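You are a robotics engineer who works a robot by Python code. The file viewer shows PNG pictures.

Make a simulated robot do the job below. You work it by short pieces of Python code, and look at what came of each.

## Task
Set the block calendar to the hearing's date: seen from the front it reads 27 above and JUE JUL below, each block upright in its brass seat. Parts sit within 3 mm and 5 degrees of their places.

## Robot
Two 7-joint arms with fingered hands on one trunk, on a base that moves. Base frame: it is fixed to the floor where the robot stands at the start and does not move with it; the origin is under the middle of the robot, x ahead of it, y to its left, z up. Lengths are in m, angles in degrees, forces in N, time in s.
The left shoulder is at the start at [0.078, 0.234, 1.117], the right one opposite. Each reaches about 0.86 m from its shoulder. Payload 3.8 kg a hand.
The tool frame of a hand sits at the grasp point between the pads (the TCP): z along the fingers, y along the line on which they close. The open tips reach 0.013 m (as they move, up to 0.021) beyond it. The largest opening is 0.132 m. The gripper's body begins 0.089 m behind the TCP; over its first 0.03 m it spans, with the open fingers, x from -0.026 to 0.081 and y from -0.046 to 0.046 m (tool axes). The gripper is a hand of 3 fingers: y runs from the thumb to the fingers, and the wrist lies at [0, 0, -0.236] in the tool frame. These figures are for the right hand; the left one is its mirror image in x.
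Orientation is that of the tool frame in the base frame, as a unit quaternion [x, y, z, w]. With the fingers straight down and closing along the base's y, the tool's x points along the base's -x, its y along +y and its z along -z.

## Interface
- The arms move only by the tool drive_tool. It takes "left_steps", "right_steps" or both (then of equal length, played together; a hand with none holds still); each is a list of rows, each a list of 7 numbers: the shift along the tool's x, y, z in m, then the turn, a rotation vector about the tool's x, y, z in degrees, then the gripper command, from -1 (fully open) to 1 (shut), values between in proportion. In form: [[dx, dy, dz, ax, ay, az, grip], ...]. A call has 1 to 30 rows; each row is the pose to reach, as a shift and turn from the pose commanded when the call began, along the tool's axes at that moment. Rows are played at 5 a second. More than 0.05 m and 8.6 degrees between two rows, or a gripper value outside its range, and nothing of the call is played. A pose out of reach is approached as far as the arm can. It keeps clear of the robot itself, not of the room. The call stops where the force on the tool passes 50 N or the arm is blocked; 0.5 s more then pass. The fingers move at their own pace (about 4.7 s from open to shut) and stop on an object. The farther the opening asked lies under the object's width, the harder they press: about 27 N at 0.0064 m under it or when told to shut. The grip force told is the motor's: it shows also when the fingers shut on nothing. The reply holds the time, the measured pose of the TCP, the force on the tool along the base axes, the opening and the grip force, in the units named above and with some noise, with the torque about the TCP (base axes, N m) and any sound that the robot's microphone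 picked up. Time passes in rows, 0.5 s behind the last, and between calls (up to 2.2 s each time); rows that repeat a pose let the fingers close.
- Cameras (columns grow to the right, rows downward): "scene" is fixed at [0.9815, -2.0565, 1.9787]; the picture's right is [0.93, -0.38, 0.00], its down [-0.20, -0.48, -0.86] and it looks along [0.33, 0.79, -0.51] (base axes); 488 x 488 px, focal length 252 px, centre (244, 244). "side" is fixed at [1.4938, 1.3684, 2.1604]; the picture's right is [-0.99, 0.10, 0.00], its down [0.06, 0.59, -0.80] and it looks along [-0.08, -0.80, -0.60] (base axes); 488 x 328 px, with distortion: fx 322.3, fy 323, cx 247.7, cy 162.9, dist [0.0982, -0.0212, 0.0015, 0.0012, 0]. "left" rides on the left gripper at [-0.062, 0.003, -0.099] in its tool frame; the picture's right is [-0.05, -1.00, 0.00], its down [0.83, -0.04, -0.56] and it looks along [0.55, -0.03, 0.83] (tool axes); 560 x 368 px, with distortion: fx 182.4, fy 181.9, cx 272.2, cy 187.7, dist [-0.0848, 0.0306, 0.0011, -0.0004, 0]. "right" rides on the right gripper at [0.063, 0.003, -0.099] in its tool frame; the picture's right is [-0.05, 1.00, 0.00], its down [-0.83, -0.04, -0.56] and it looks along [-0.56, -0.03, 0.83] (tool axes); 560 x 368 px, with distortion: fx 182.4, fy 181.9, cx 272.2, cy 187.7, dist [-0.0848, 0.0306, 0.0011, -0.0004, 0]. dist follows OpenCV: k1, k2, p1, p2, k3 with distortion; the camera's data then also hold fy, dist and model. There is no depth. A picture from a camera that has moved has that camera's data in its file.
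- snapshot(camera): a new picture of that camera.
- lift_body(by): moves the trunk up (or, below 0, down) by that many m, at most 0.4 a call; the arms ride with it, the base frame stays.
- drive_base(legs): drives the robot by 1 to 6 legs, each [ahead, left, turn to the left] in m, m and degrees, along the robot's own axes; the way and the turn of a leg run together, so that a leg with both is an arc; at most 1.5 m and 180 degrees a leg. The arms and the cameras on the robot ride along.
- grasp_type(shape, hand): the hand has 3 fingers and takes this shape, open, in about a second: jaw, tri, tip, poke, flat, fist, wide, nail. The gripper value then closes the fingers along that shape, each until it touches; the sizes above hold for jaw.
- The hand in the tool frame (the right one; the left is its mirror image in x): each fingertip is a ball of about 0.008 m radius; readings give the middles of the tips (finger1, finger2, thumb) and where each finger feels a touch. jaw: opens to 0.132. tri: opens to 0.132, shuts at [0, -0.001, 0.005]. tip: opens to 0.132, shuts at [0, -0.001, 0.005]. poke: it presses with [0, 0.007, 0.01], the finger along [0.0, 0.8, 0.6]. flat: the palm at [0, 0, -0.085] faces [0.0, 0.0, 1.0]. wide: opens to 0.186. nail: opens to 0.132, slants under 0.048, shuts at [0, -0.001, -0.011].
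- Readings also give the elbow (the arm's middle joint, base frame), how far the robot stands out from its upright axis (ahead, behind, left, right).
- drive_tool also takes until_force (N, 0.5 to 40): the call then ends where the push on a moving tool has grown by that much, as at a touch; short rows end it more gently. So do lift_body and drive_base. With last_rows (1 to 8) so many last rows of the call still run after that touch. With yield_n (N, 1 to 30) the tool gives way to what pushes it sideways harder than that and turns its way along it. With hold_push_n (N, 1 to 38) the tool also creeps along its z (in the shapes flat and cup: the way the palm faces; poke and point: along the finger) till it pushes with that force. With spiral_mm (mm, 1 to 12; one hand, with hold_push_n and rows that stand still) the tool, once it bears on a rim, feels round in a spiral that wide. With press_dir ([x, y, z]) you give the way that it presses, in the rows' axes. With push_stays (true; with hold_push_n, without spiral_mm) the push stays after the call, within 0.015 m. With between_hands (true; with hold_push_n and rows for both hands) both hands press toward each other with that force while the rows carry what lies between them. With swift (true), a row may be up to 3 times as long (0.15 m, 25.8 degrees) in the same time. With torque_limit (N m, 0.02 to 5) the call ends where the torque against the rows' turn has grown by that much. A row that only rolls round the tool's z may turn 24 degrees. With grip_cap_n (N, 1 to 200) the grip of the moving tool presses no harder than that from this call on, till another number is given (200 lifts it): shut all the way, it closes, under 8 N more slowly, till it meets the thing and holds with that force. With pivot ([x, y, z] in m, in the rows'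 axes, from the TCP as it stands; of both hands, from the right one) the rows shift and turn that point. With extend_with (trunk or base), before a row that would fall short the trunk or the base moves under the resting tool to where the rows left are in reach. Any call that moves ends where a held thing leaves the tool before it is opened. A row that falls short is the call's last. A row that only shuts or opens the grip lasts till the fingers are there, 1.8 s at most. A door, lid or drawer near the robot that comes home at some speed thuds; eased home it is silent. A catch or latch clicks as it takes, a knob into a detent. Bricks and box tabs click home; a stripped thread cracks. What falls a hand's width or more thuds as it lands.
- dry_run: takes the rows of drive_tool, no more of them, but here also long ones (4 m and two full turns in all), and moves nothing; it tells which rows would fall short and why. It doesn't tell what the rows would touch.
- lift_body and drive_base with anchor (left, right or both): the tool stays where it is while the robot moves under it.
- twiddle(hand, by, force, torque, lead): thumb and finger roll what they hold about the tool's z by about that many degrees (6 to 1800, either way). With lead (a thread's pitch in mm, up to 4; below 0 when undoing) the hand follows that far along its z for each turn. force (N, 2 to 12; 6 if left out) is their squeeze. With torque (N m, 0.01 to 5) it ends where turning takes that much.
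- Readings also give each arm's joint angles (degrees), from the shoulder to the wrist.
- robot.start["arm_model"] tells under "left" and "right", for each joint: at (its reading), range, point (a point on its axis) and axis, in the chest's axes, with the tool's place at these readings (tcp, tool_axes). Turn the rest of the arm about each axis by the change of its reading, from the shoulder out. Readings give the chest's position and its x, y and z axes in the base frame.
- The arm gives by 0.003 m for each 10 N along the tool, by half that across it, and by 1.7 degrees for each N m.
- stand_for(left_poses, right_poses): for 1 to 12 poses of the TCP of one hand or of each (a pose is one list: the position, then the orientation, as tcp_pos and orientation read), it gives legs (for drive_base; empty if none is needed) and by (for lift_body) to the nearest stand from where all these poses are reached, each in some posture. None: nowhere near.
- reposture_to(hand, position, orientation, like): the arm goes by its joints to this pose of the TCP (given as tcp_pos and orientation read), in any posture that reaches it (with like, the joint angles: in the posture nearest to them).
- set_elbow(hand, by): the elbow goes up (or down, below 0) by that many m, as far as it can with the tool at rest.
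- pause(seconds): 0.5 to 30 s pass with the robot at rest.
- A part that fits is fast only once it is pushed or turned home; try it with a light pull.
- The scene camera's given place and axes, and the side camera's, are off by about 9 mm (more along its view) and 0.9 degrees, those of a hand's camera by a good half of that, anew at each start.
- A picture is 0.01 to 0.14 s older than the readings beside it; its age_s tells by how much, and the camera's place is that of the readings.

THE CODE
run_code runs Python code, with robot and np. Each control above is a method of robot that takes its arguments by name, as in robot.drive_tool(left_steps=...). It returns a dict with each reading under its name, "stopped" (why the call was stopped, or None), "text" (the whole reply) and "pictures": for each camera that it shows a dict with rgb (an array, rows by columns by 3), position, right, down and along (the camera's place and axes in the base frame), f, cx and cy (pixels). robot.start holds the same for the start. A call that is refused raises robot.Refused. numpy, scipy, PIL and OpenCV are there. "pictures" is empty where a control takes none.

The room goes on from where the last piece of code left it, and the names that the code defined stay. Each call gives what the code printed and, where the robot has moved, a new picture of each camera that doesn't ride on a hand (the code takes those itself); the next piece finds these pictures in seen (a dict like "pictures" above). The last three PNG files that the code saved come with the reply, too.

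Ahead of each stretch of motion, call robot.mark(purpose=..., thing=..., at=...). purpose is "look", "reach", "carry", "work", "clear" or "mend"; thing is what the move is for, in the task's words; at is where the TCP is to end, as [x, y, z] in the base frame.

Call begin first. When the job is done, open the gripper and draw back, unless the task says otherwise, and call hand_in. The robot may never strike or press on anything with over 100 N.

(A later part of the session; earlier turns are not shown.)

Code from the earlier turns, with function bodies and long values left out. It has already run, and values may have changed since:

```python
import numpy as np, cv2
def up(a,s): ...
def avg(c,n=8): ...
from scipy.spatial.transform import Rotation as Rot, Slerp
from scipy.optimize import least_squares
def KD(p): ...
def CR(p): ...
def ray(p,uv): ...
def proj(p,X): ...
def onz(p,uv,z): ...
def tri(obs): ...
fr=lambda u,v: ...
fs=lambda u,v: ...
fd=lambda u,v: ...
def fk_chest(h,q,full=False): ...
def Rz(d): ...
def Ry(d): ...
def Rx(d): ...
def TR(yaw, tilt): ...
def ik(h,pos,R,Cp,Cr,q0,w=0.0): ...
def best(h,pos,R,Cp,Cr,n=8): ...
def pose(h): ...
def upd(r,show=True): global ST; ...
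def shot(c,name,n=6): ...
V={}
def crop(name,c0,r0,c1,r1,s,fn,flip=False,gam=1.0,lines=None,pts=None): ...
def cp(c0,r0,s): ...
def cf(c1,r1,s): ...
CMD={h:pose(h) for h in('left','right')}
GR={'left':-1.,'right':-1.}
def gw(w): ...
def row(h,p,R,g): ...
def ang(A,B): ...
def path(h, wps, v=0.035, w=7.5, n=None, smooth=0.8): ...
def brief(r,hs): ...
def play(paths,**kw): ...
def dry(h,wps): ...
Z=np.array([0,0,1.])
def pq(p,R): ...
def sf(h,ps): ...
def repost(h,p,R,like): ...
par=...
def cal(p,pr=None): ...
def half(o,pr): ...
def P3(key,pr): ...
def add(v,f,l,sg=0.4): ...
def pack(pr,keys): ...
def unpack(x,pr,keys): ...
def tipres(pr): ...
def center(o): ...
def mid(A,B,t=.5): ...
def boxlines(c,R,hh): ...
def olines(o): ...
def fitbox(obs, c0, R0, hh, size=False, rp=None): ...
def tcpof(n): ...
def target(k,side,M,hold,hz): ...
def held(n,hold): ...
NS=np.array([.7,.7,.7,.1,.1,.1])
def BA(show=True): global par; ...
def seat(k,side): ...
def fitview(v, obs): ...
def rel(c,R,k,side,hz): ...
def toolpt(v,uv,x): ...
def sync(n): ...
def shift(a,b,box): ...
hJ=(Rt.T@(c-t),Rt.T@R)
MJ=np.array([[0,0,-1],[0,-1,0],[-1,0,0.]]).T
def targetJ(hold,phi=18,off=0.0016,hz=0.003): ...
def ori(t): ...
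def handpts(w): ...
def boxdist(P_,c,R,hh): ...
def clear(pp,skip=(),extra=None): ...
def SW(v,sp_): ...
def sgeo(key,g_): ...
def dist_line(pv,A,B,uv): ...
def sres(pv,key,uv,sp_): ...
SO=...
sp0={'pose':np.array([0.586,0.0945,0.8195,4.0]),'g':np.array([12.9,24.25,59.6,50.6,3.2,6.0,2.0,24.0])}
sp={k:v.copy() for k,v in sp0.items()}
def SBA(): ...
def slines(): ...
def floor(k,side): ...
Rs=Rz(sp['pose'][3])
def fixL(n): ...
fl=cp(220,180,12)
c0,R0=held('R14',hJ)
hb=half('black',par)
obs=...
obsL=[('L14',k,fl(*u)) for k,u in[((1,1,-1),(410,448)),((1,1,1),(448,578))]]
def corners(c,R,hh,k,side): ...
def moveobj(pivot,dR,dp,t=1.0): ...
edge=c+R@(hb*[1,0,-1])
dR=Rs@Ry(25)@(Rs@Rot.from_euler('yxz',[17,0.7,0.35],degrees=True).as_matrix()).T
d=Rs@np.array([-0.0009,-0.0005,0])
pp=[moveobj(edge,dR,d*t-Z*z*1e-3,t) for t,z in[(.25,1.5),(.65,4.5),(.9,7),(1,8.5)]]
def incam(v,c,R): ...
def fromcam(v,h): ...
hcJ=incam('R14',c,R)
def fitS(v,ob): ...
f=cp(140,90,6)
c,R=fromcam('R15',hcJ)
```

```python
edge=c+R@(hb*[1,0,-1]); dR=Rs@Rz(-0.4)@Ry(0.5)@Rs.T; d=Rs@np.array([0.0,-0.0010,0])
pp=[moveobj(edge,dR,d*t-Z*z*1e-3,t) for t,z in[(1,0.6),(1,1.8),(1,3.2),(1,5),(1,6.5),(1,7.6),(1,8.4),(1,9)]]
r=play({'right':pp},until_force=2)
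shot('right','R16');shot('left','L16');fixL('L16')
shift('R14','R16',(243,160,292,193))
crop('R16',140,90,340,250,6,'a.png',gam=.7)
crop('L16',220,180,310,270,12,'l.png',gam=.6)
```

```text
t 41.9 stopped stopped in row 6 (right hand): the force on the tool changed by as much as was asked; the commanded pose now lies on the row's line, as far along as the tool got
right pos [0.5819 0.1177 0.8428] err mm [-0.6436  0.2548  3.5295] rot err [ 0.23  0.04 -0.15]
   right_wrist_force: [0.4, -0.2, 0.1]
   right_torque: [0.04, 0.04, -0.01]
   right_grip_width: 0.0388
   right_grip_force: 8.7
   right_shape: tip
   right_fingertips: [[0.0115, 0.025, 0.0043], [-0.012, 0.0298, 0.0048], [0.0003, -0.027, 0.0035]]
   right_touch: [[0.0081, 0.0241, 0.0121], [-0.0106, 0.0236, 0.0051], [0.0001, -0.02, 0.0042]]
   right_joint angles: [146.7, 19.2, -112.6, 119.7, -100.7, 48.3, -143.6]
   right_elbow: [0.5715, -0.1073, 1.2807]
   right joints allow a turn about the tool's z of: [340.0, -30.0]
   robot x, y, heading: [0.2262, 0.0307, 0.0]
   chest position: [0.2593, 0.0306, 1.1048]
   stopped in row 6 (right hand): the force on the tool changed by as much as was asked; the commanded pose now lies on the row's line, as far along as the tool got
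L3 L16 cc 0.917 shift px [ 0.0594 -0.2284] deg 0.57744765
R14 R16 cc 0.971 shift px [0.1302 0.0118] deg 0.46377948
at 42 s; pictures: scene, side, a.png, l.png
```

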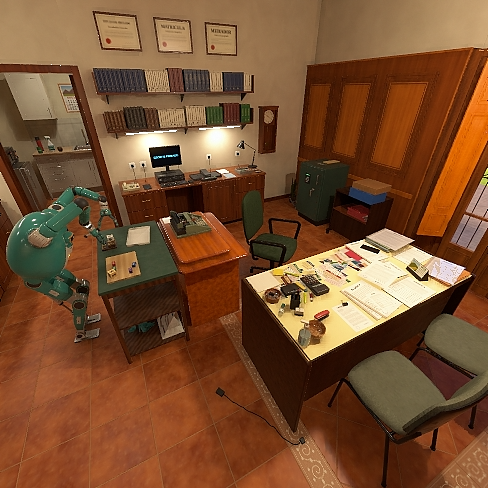

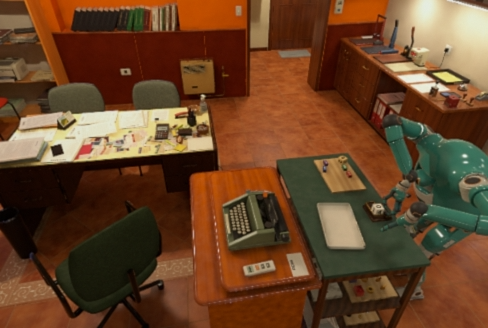

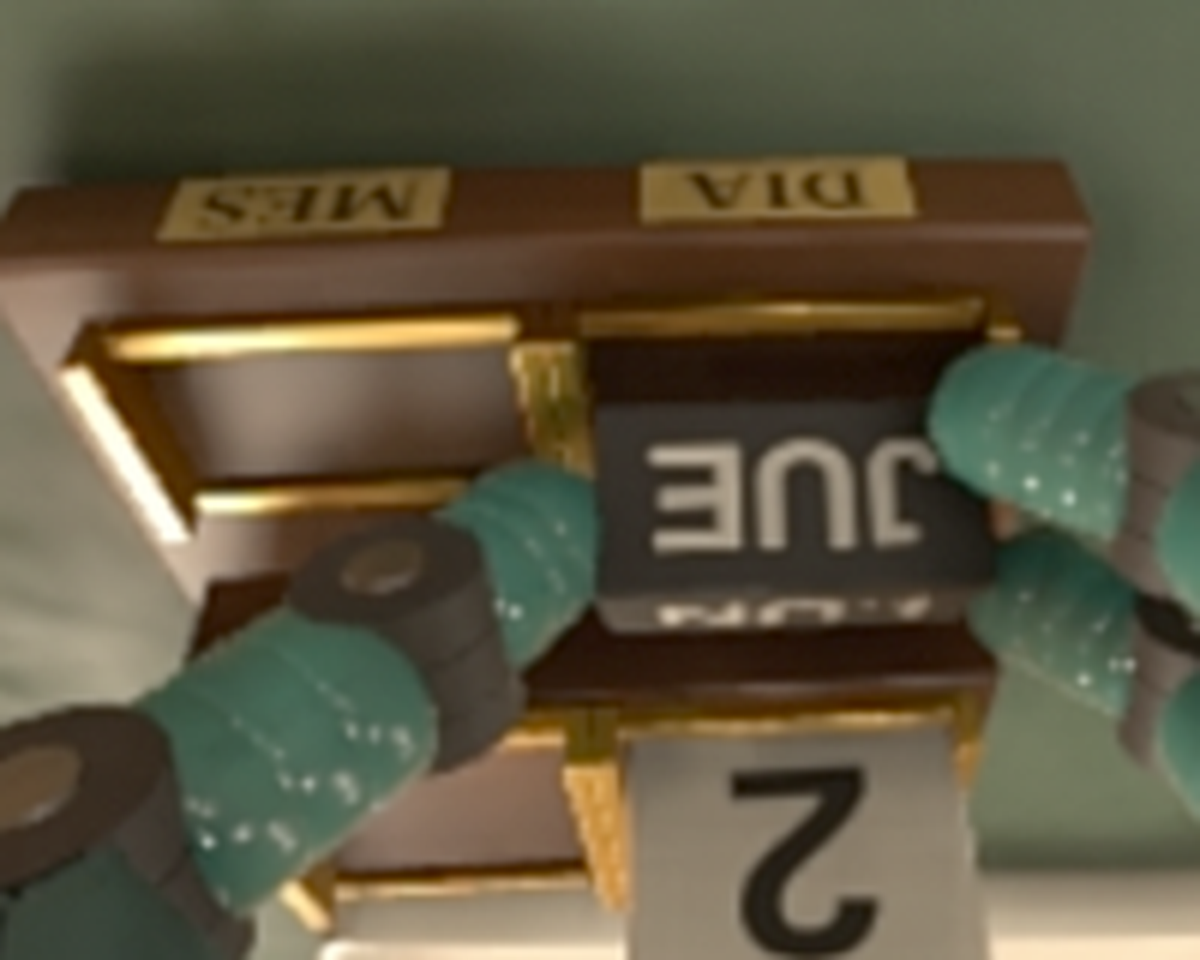

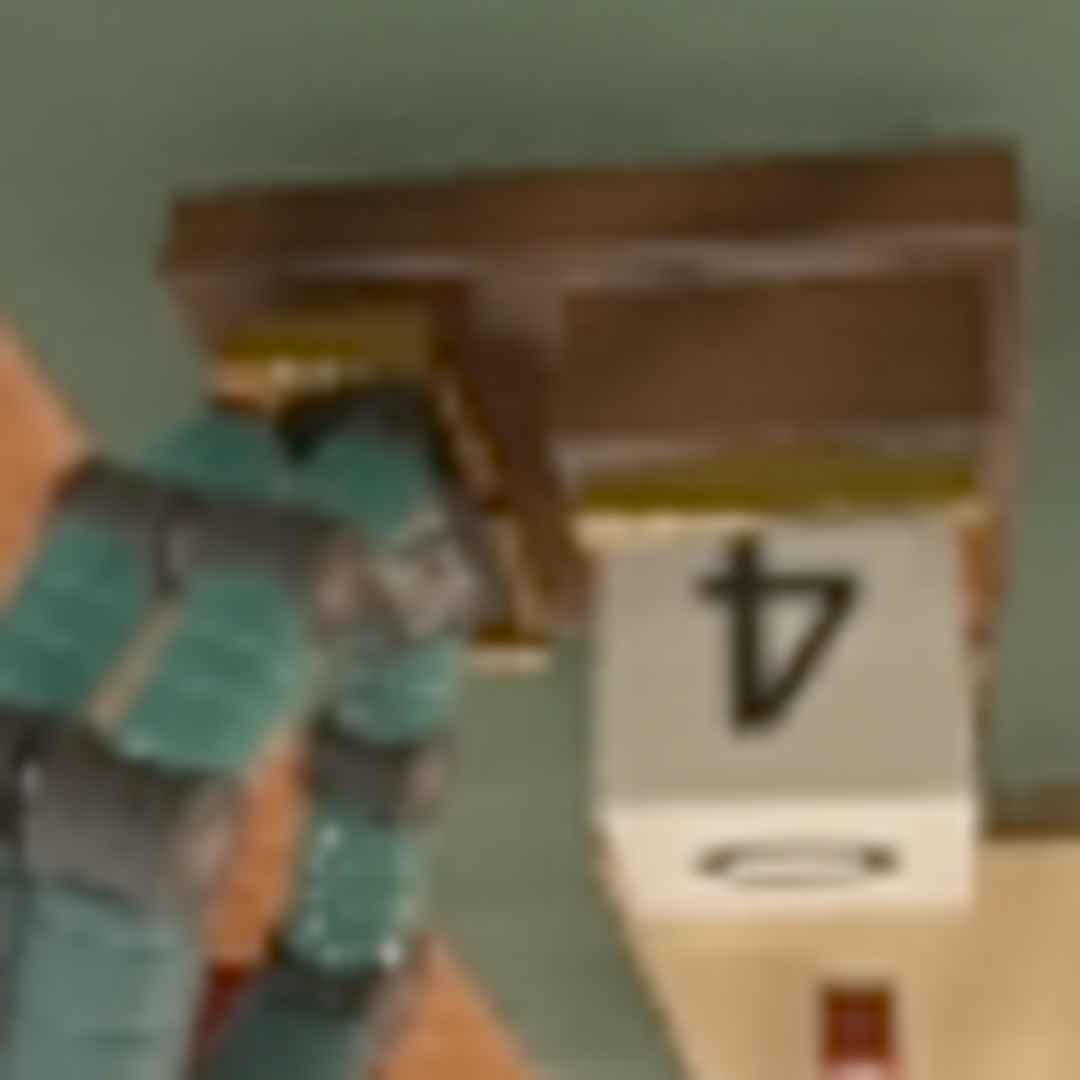

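```python
fitS('R16',[(k,f(*u)) for k,u in[(('end','lo',-1,0),(546,343)),(('end','lo',-1,-1),(73,367)),(('end','lo',1,-1),(177,541)),(('end','lo',-1,1),(1006,326)),(('foot','lo',-1,0),(550,301)),
(('fb','lo',-1),(130,347)),(('fb','lo',-1),(500,328)),(('fb','lo',-1),(650,320)),(('fb','lo',-1),(950,311)),(('fb','lo',1),(215,505)),(('fb','lo',1),(430,492)),(('end','up',-1,0),(591,764)),(('fb','up',-1),(900,719))]])
c,R=fromcam('R16',hcJ);corners(c,R,hb,'lo',1)
crop(cal('L16'),228,195,278,245,20,'l.png',lines=boxlines(c,R,hb)+slines(),gam=.5)
crop(cal('L16'),228,195,278,245,20,'b.png',gam=.5)
crop(cal('L3'),228,195,278,245,20,'c.png',gam=.5,lines=slines())
```

```text
R16 [-0.1     1.0367 -0.6074 -0.0621  0.0146  0.2143] res px [-0.2  0.  -0.3 -0.2  0.7 -0.1 -0.   0.4 -0.2 -0.   0.4  0.2 -0.2 -0.2  0.5  0.2  0.1  0.5 -0.4]
    (1, 1, -1) [10.29 21.22  2.87]
    (1, -1, -1) [  9.94 -21.66   2.77]
    (-1, 1, -1) [-8.85 21.35 11.95]
    (-1, -1, -1) [ -9.19 -21.53  11.85]
    turn [25.38  0.14 -0.46] (pitch,roll,yaw)
at 42 s; pictures: l.png, b.png, c.png
```

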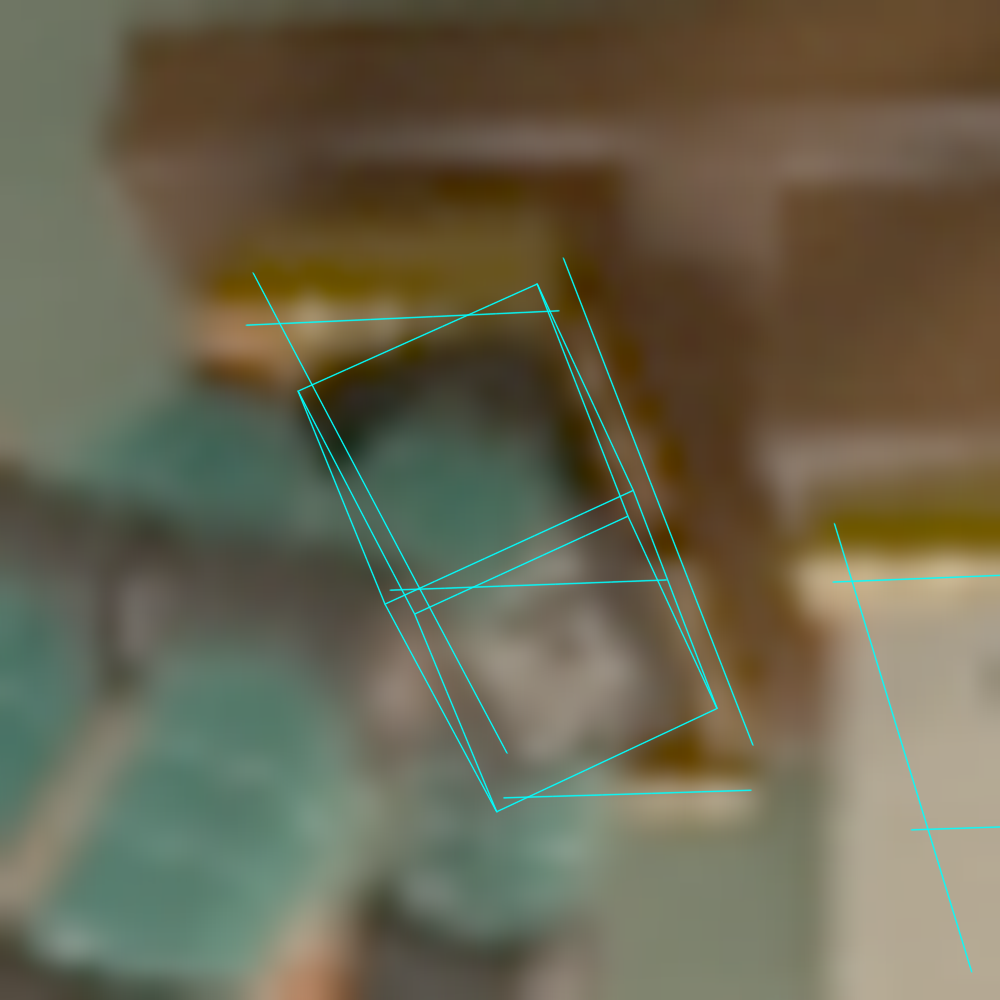

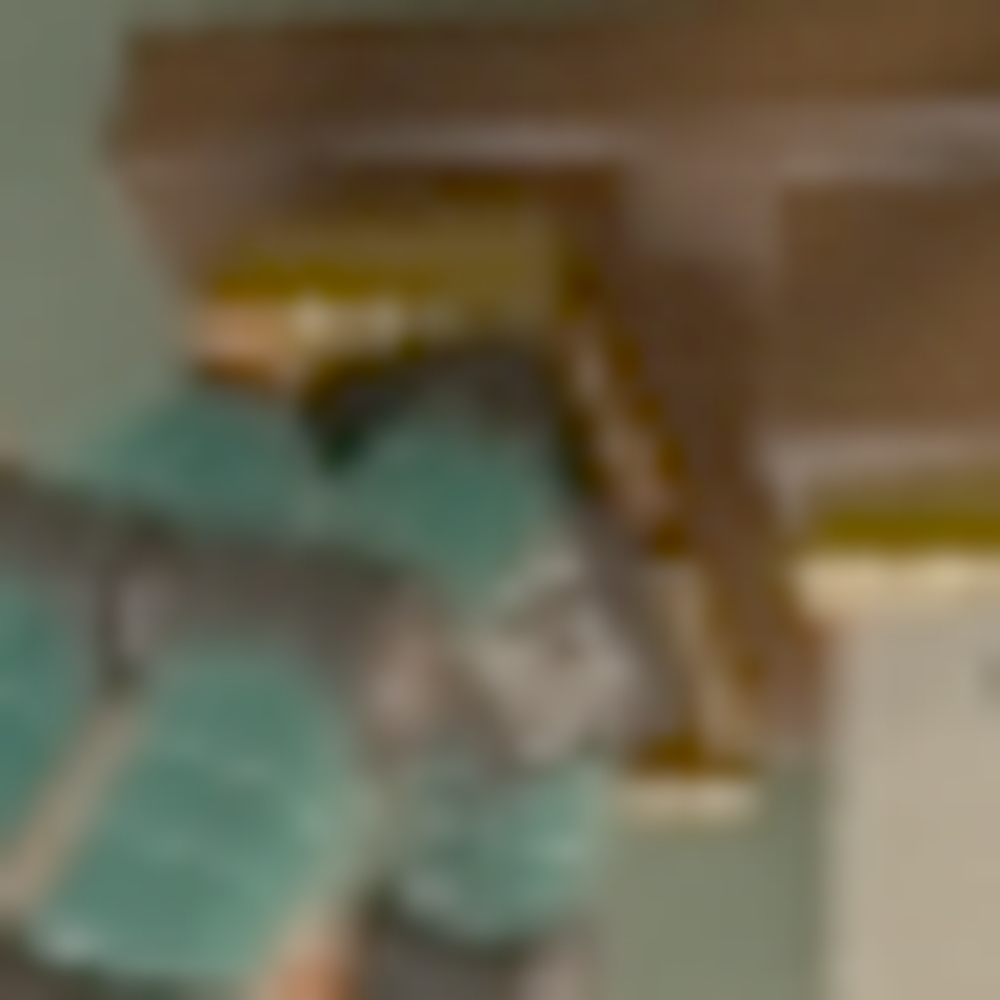

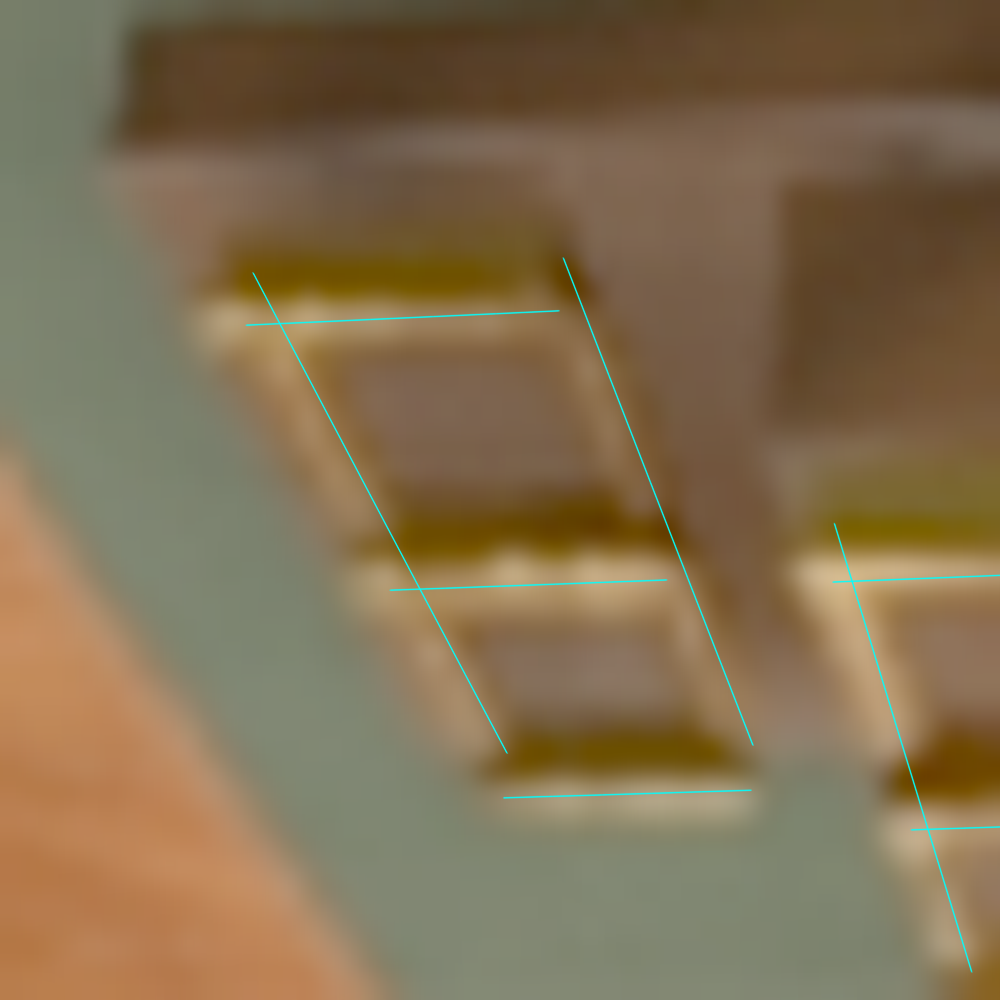

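```python
sync('R16')
d=Rs@np.array([-0.0007,0,0])
pp=[moveobj(edge,np.eye(3),d-Z*z*1e-3) for z in[-0.1,0.6,1.3,2.0,2.6]]
r=play({'right':pp},until_force=2.2)
shot('right','R17');shot('left','L17');fixL('L17')
shift('R16','R17',(243,160,292,193))
crop('R17',140,90,340,250,6,'a.png',gam=.7)
crop(cal('L17'),228,195,278,245,20,'b.png',gam=.5)
```

```text
t 43.1 stopped None
right pos [0.5811 0.1164 0.8409] err mm [-0.1263 -1.4205  0.932 ] rot err [-0.04 -0.05  0.07]
   right_wrist_force: [-0.8, -0.3, 0.1]
   right_torque: [0.01, 0.02, 0.0]
   right_grip_width: 0.0388
   right_grip_force: 8.6
   right_shape: tip
   right_fingertips: [[0.0115, 0.025, 0.0043], [-0.012, 0.0298, 0.0048], [0.0003, -0.027, 0.0035]]
   right_touch: [[0.0079, 0.024, 0.0115], [-0.0117, 0.0249, 0.0048], [-0.0008, -0.0195, 0.0041]]
   right_joint angles: [146.5, 19.0, -112.7, 119.9, -101.2, 48.3, -143.1]
   right_elbow: [0.5722, -0.1074, 1.2769]
   right joints allow a turn about the tool's z of: [340.0, -30.0]
   robot x, y, heading: [0.2262, 0.0307, 0.0]
   chest position: [0.2594, 0.0306, 1.1048]
L3 L17 cc 0.92 shift px [ 0.064  -0.1963] deg 0.54238105
R16 R17 cc 0.999 shift px [-0.023  0.011] deg -0.04833821
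at 43 s; pictures: scene, side, a.png, b.png
```

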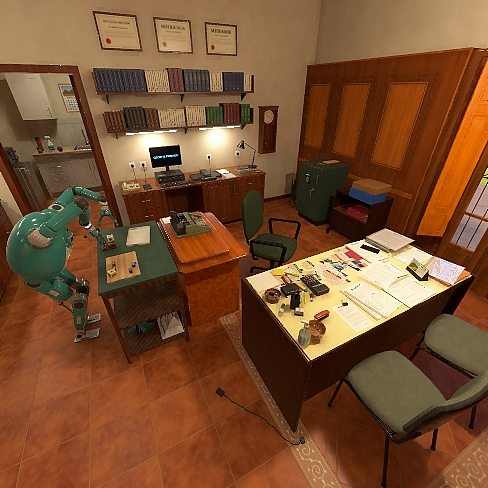

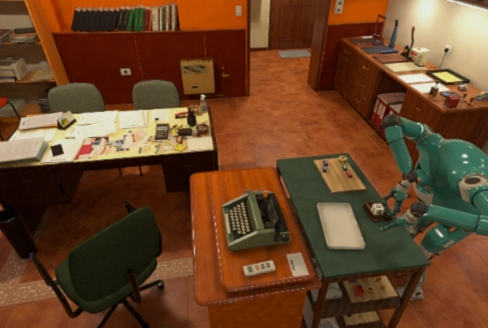

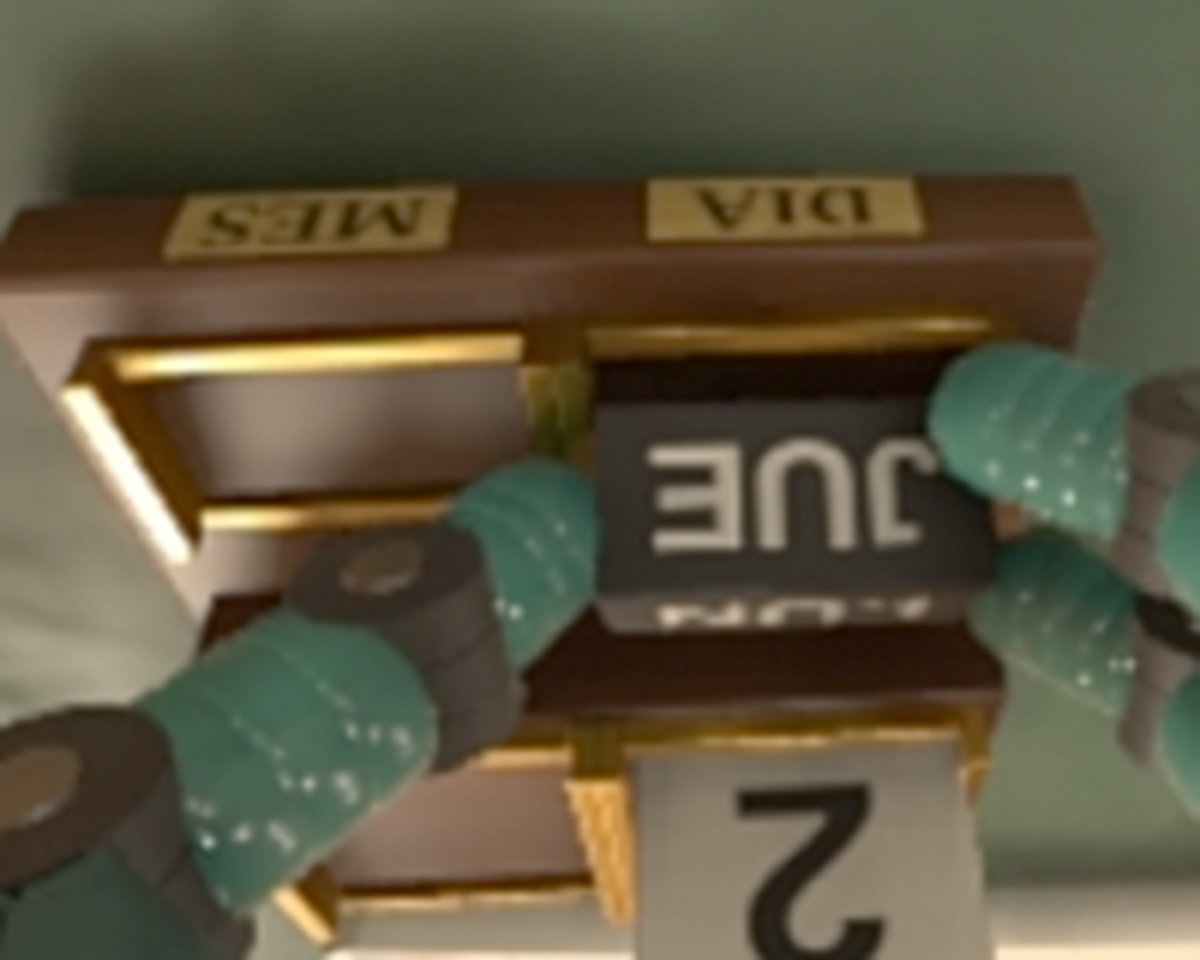

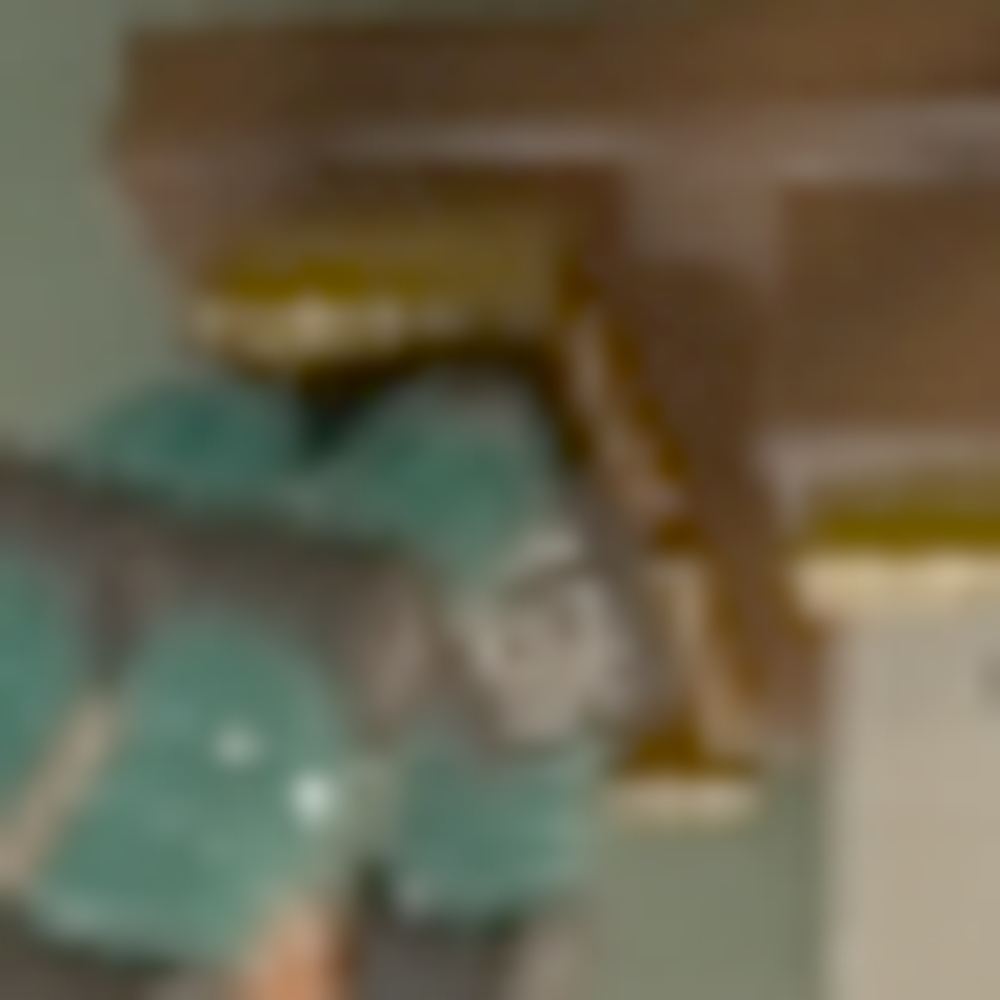

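```python
fitS('R17',[(k,f(*u)) for k,u in[(('end','lo',-1,0),(553,366)),(('end','lo',-1,-1),(75,387)),(('end','lo',1,-1),(180,560)),(('foot','lo',-1,0),(555,320)),
(('fb','lo',-1),(135,367)),(('fb','lo',-1),(505,347)),(('fb','lo',-1),(650,339)),(('fb','lo',-1),(960,329)),(('fb','lo',1),(220,522)),(('fb','lo',1),(420,510)),(('end','up',-1,0),(596,780)),(('fb','up',-1),(900,738))]])
c,R=fromcam('R17',hcJ);corners(c,R,hb,'lo',1)
```

```text
R17 [ 1.2211 -1.166   0.1991  0.0111  0.1137  0.2385] res px [-0.4 -0.4  0.  -0.2  0.8 -0.3 -0.2  0.1  0.4  0.  -0.3 -0.4  0.5  0.2  0.1  0.9 -0.2]
    (1, 1, -1) [ 9.13 20.69  0.78]
    (1, -1, -1) [  8.83 -22.19   0.69]
    (-1, 1, -1) [-10.01  20.8    9.87]
    (-1, -1, -1) [-10.31 -22.08   9.78]
    turn [25.41  0.12 -0.4 ] (pitch,roll,yaw)
at 43 s; pictures: none, as the robot has not moved
```

```python
p0,R0=CMD['right']; p1=p0+Rs@np.array([0.0006,0.0004,-0.0002])
r=play({'right':[(p1,R0,GR['right']),(p1,R0,gw(0.041)),(p1,R0,gw(0.056))]})
shot('right','R18');shot('left','L18');fixL('L18')
crop('R18',140,90,340,250,6,'a.png',gam=.7)
crop(cal('L18'),228,195,278,245,20,'b.png',gam=.5)
```

```text
t 44.5 stopped None
right pos [0.583  0.1167 0.8414] err mm [ 1.2031 -1.5614  1.632 ] rot err [-0.02 -0.05 -0.04]
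   right_wrist_force: [-0.5, -0.4, 0.2]
   right_mean force: [-0.53, -0.3, 0.28]
   right_torque: [-0.03, -0.01, 0.01]
   right_grip_width: 0.0568
   right_grip_force: 0.0
   right_shape: tip
   right_fingertips: [[0.0118, 0.0371, 0.0048], [-0.0116, 0.0365, 0.0054], [-0.0007, -0.0373, 0.0028]]
   right_joint angles: [146.4, 19.0, -112.8, 119.7, -101.1, 48.3, -143.4]
   right_elbow: [0.5739, -0.1082, 1.2762]
   right joints allow a turn about the tool's z of: [340.0, -30.0]
   robot x, y, heading: [0.2262, 0.0307, 0.0]
   chest position: [0.2594, 0.0306, 1.1048]
L3 L18 cc 0.902 shift px [-0.0733 -0.4033] deg 0.7612156
at 45 s; pictures: scene, side, a.png, b.png
```

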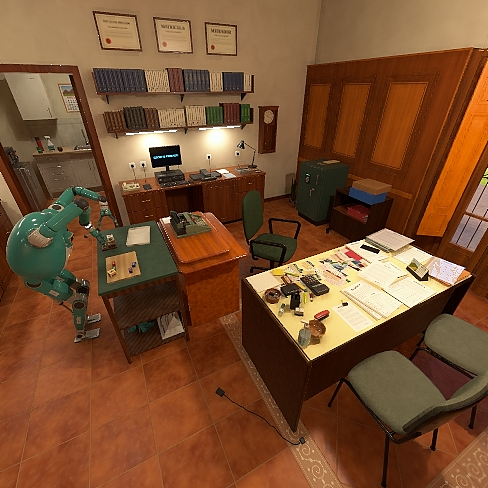

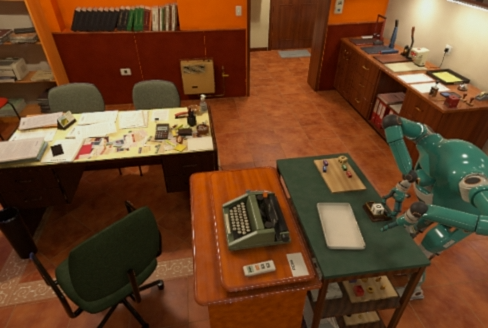

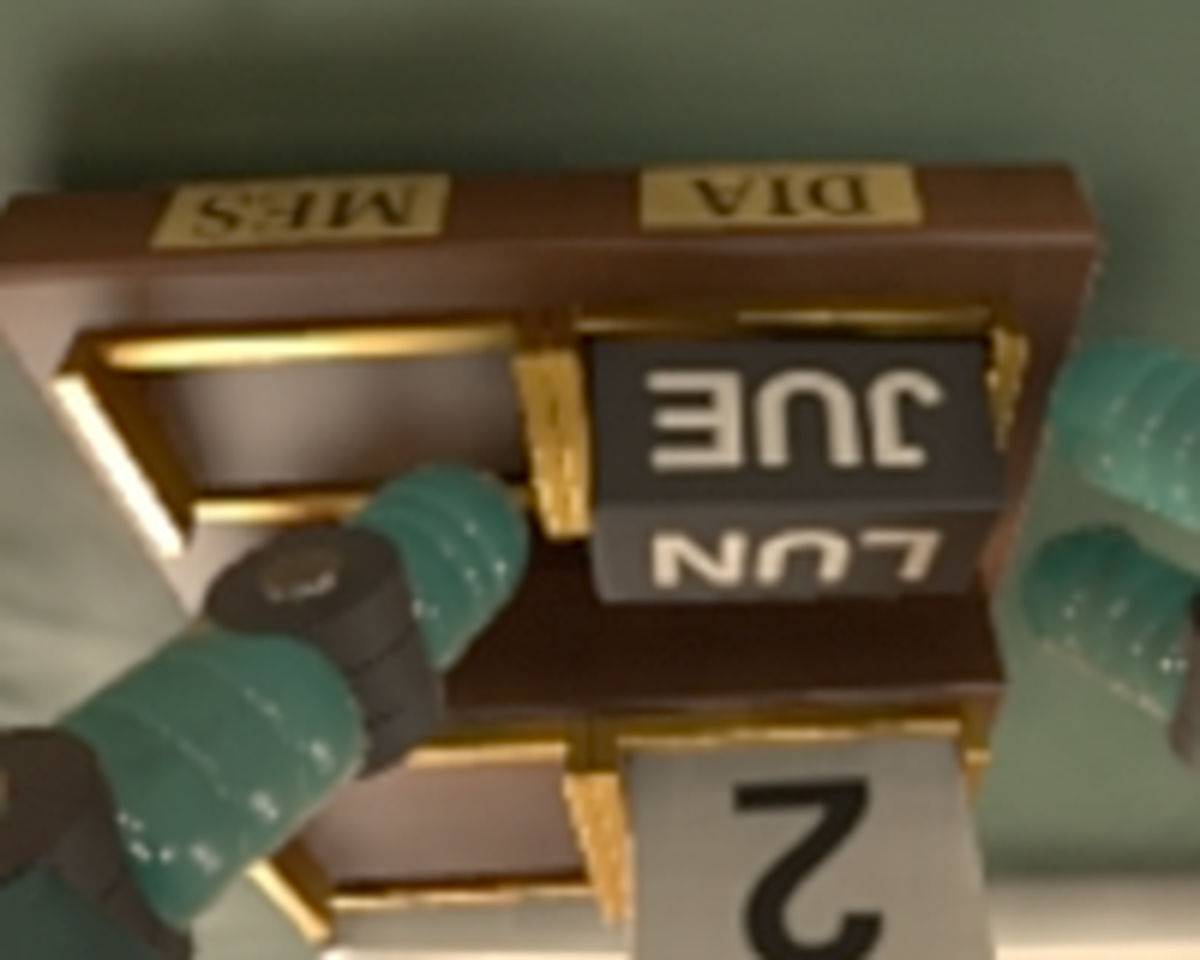

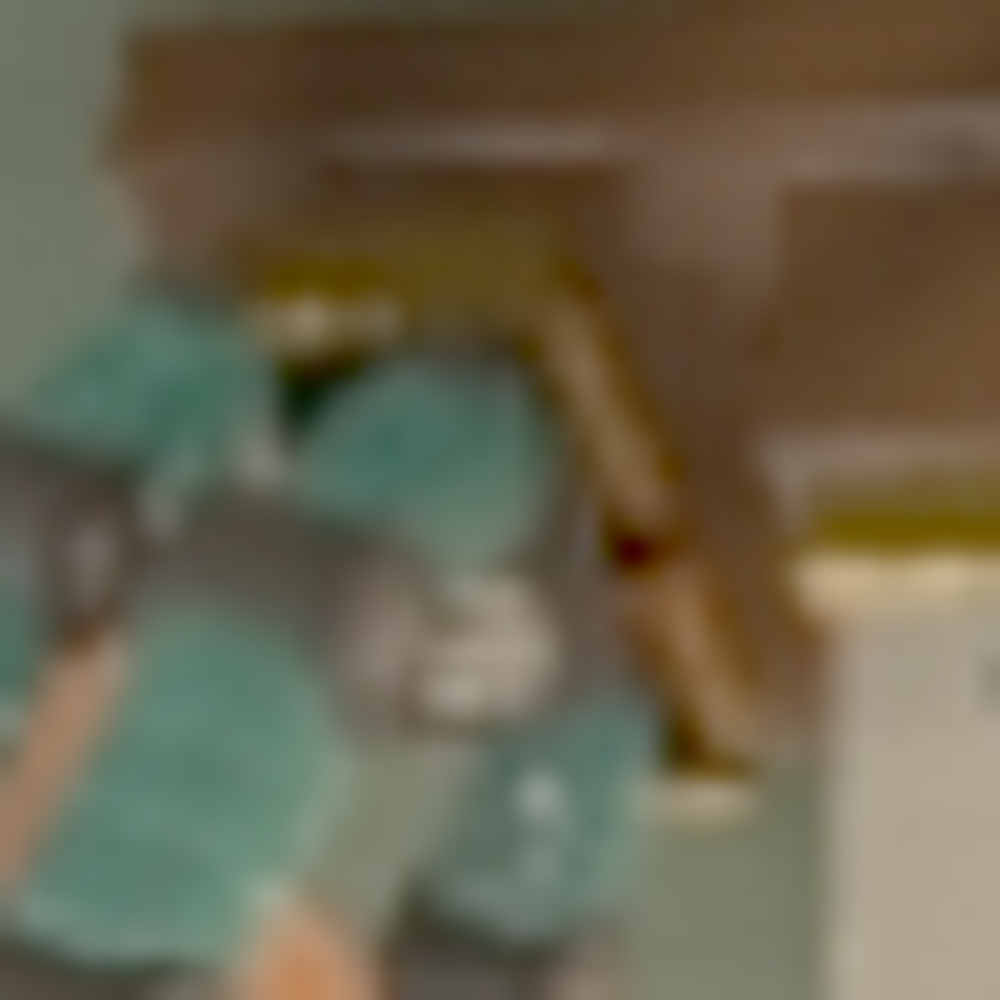

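```python
fitS('R18',[(k,f(*u)) for k,u in[(('end','lo',-1,0),(546,353)),(('end','lo',-1,-1),(66,376)),(('end','lo',1,-1),(172,555)),(('foot','lo',-1,0),(548,308)),(('end','lo',1,0),(569,537)),(('end','lo',-1,1),(1012,334)),
(('fb','lo',-1),(130,355)),(('fb','lo',-1),(480,337)),(('fb','lo',-1),(620,327)),(('fb','lo',-1),(880,319)),(('fb','lo',1),(215,513)),(('fb','lo',1),(340,507)),(('end','up',-1,0),(591,774)),(('fb','up',-1),(900,729))]])
obs=[('R18',k,f(*u)) for k,u in[((-1,-1,1),(589,509)),((-1,1,1),(1005,503)),((1,-1,1),(604,603)),((1,1,1),(969,592))]]
c,R=fitbox(obs,floor('lo',1)+Z*0.0106,Rs,hb);corners(c,R,hb,'lo',1)
c,R=fitbox(obs+[('R18',(-1,-1,-1),f(594,342)),('R18',(-1,1,-1),f(978,339))],floor('lo',1)+Z*0.0106,Rs,hb);corners(c,R,hb,'lo',1)
crop('R18',218,135,318,200,12,'a.png',gam=.5)
crop(cal('R18'),218,135,318,200,12,'b.png',gam=.5,lines=boxlines(floor('lo',1)+Z*0.0106,Rs,hb))
```

```text
R18 [-0.1949 -0.3618 -0.9266  0.0267  0.039   0.2752] res px [-0.6 -0.2 -0.6 -0.1  0.6 -0.7 -0.3  0.1  1.3 -1.1 -0.3  0.4  0.3  0.1 -0.5 -0.4  0.3  0.4 -0.   0.9 -0.6]
shift mm [ 0.4103 -0.0148  1.8164] turn [ 0.3932 10.5729 -1.0469] res [-0.29  0.1   0.34 -0.17  0.43 -0.12 -0.47  0.2 ]
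    (1, 1, -1) [ 9.32 21.44  0.46]
    (1, -1, -1) [  8.46 -21.42  -0.31]
    (-1, 1, -1) [-11.51  21.79   4.33]
    (-1, -1, -1) [-12.36 -21.08   3.56]
    turn [10.53  1.03 -1.14] (pitch,roll,yaw)
shift mm [ 0.2851 -0.0311  1.8181] turn [ 0.3231 10.7077 -1.0719] res [-0.3   0.05  0.38 -0.27  0.4  -0.22 -0.47  0.06 -0.18  0.15  0.17  0.24]
    (1, 1, -1) [ 9.17 21.42  0.41]
    (1, -1, -1) [  8.3  -21.45  -0.31]
    (-1, 1, -1) [-11.64  21.78   4.33]
    (-1, -1, -1) [-12.52 -21.09   3.61]
    turn [10.67  0.96 -1.17] (pitch,roll,yaw)
at 45 s; pictures: a.png, b.png
```

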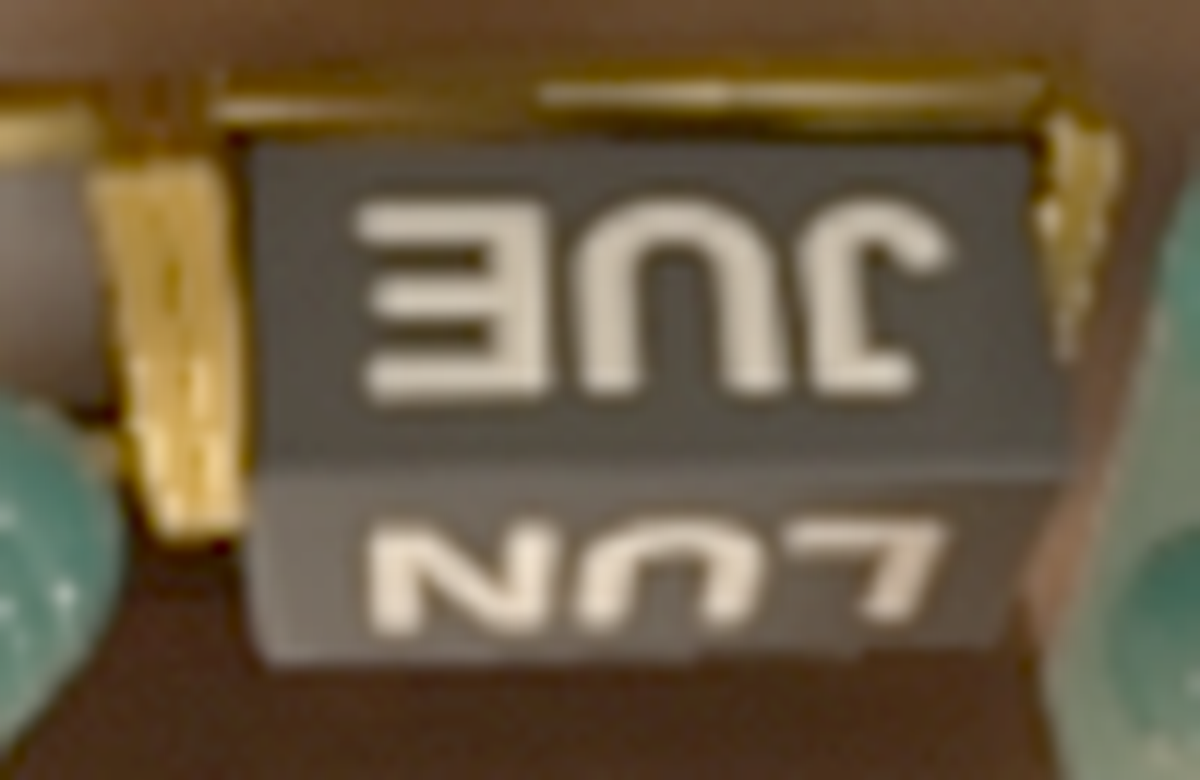

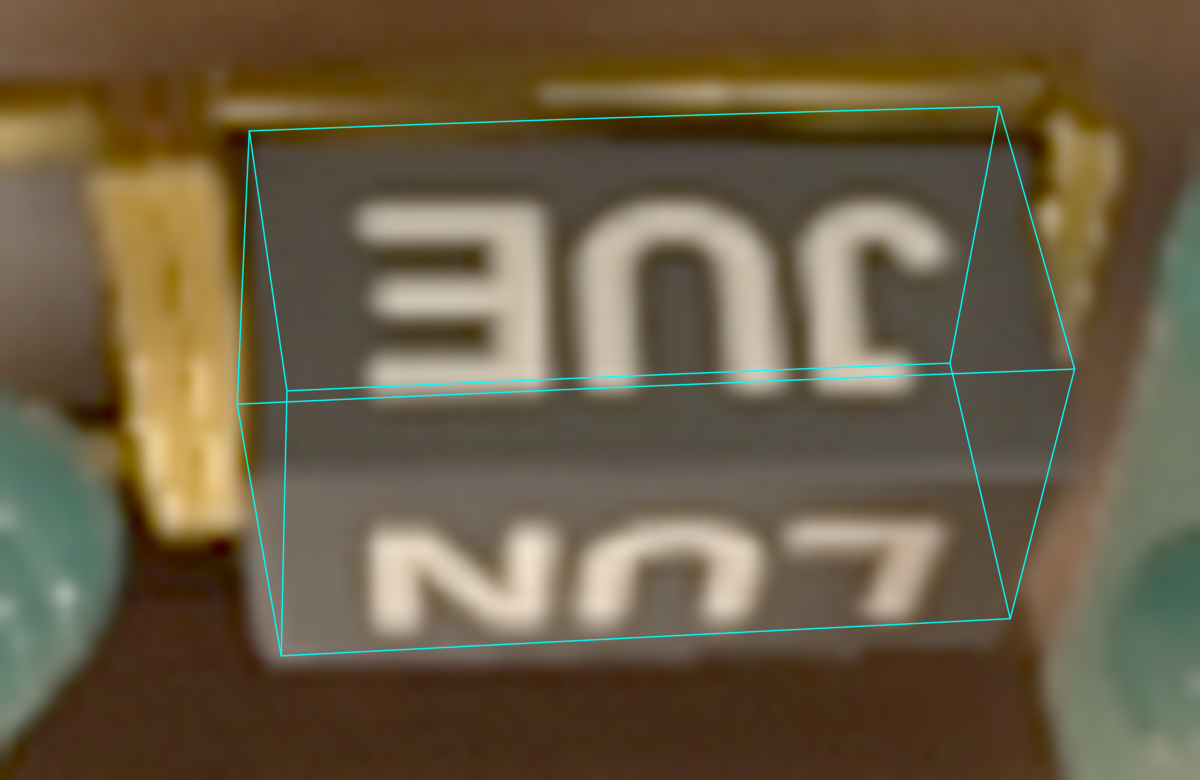

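```python
def tcpfit(v):
    t,Rt=tcpof(v); a=cal(v,{'cr':par['cr'],'cl':par['cl']}); b=cal(v); Q=CR(b)@CR(a).T
    return b['position']+Q@(t-a['position']),Q@Rt
t,Rt=tcpfit('R18'); th=Rs.T@(t+Rt@np.array([0,-0.0372,0.0038])-floor('lo',1))*1000; print('thumb',th)
p0,R0=CMD['right']; g0=GR['right']
def at(x,y,z): return p0+Rs@(np.array([x,y,z])-th)*1e-3
robot.mark(purpose='work',thing='black weekday block (JUE): press it into its seat',at=[float(x) for x in at(-2,-10,30)])
pp=[(at(*v),R0,g0) for v in[(th[0],th[1],th[2]+5),(-3,-34,32),(-2.6,-24,38),(-2.6,-14,37.5),(-2.6,-10,35.5),(-2.5,-10,34),(-2.4,-10,32.8),(-2.2,-10,31.8),(-1.9,-10,31),(-1.6,-10,30.2),(-1.4,-10,29.5)]]
print(clear(pp))
r=play({'right':pp},until_force=3)
shot('right','R19');shot('left','L19');fixL('L19')
crop('R19',110,60,310,220,6,'a.png',gam=.6)
```

```text
thumb [  3.6271 -38.7087  17.4041]
{'A': (np.float64(23.5), 0), 'step': (np.float64(16.9), 0), 'low': (np.float64(3.6), 0), 'board': (np.float64(167.5), 0), 'purple': (np.float64(447.6), 0), 'red': (np.float64(277.0), 0), 'green': (np.float64(349.7), 0), 'blue': (np.float64(401.2), 0), 'B': (np.float64(409.8), 0)}
t 47.3 stopped stopped in row 8 (right hand): the force on the tool changed by as much as was asked; the commanded pose now lies on the row's line, as far along as the tool got
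right pos [0.5741 0.1467 0.8585] err mm [-0.6772  0.151   6.6362] rot err [-0.04 -0.05  0.07]
   right_wrist_force: [0.3, -0.7, 0.5]
   right_torque: [-0.01, -0.01, 0.0]
   right_grip_width: 0.0557
   right_grip_force: 0.0
   right_shape: tip
   right_fingertips: [[0.0121, 0.0359, 0.0046], [-0.0116, 0.0365, 0.0054], [-0.0007, -0.0373, 0.0028]]
   right_touch: [-, -, [0.005, -0.0405, 0.0142]]
   right_joint angles: [148.0, 16.4, -108.8, 115.6, -95.0, 50.4, -146.7]
   right_elbow: [0.5638, -0.0902, 1.2797]
   right joints allow a turn about the tool's z of: [340.0, -20.0]
   robot x, y, heading: [0.2262, 0.0307, 0.0]
   chest position: [0.2593, 0.0306, 1.1048]
   stopped in row 8 (right hand): the force on the tool changed by as much as was asked; the commanded pose now lies on the row's line, as far along as the tool got
L3 L19 cc 0.844 shift px [-0.2387 -0.5707] deg 0.9631231
at 47 s; pictures: scene, side, a.png
```

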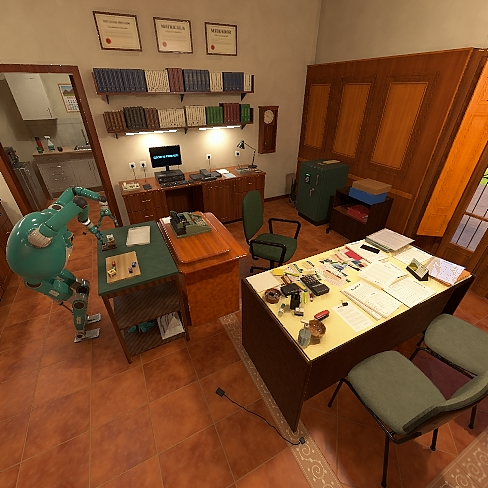

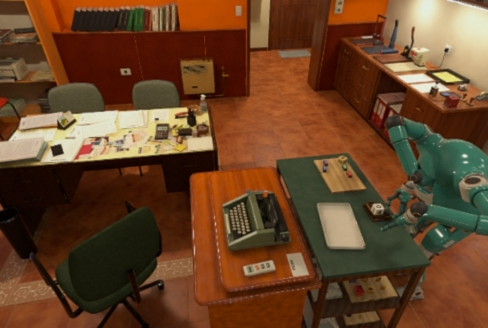

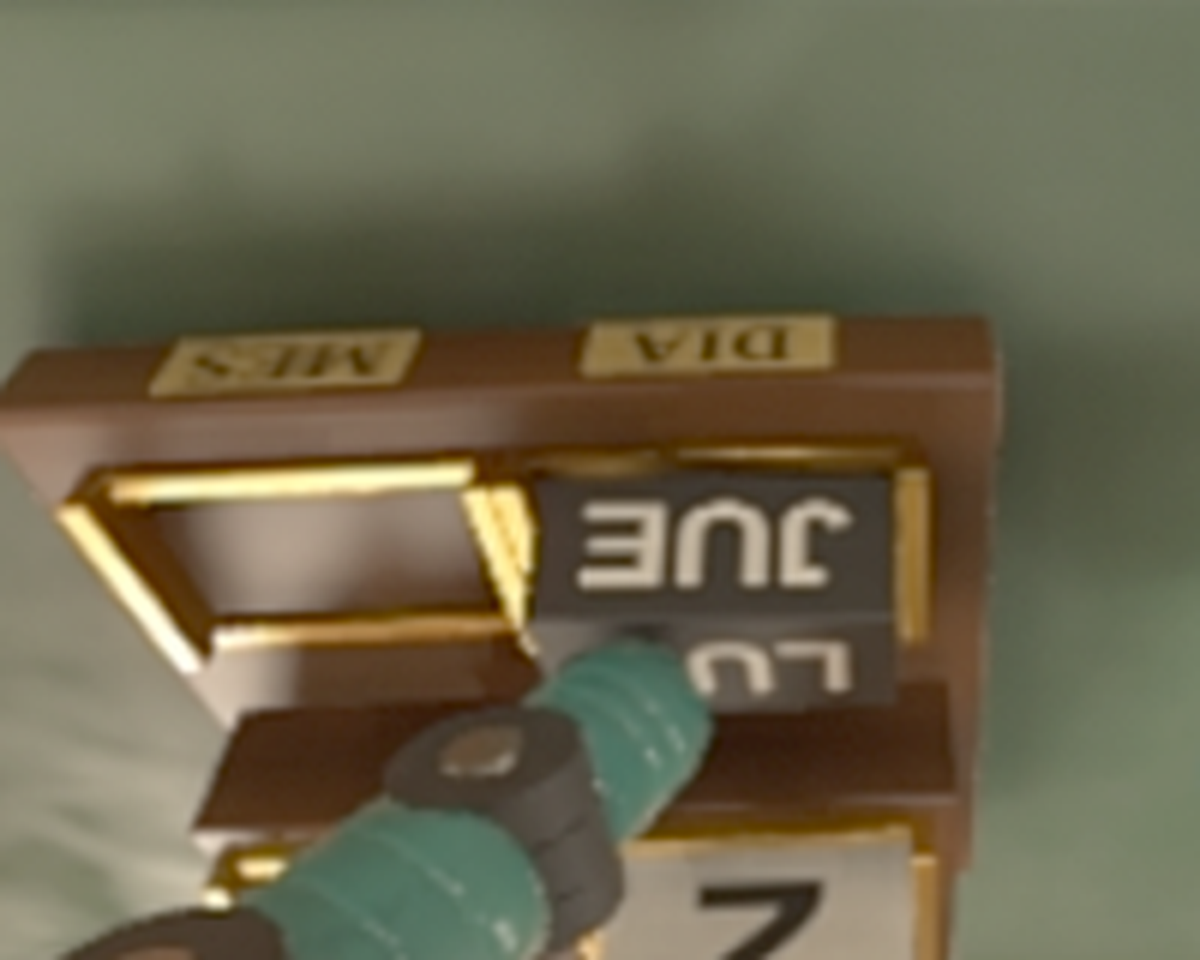

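```python
sync('R19'); p0,R0=CMD['right']
pp=[(p0+Rs@np.array(v)*1e-3,R0,g0) for v in[(0.4,0,-0.5),(0.9,0,-1.0),(1.3,0,-1.5),(1.4,0,-2.0),(1.2,0,-2.5)]]
r=play({'right':pp},until_force=7)
shot('right','R20');shot('left','L20');fixL('L20')
crop('R20',110,60,310,220,6,'a.png',gam=.6)
crop(cal('L20'),220,180,310,270,12,'b.png',gam=.5)
```

```text
t 48.6 stopped None
right pos [0.5743 0.1462 0.8587] err mm [-0.824  -0.5969  3.0289] rot err [-0.14 -0.02  0.02]
   right_wrist_force: [-0.2, -0.3, 6.0]
   right_torque: [-0.24, -0.04, 0.01]
   right_grip_width: 0.0561
   right_grip_force: 0.1
   right_shape: tip
   right_fingertips: [[0.0121, 0.0359, 0.0046], [-0.0116, 0.0365, 0.0054], [0.0003, -0.036, 0.0038]]
   right_touch: [-, -, [0.0053, -0.0398, 0.0136]]
   right_joint angles: [147.9, 16.4, -108.9, 115.6, -94.9, 50.6, -146.8]
   right_elbow: [0.5664, -0.0882, 1.2821]
   right joints allow a turn about the tool's z of: [340.0, -20.0]
   robot x, y, heading: [0.2262, 0.0307, 0.0]
   chest position: [0.2591, 0.0306, 1.1049]
L3 L20 cc 0.854 shift px [ 0.0006 -0.7832] deg 1.2407094
at 49 s; pictures: scene, side, a.png, b.png
```

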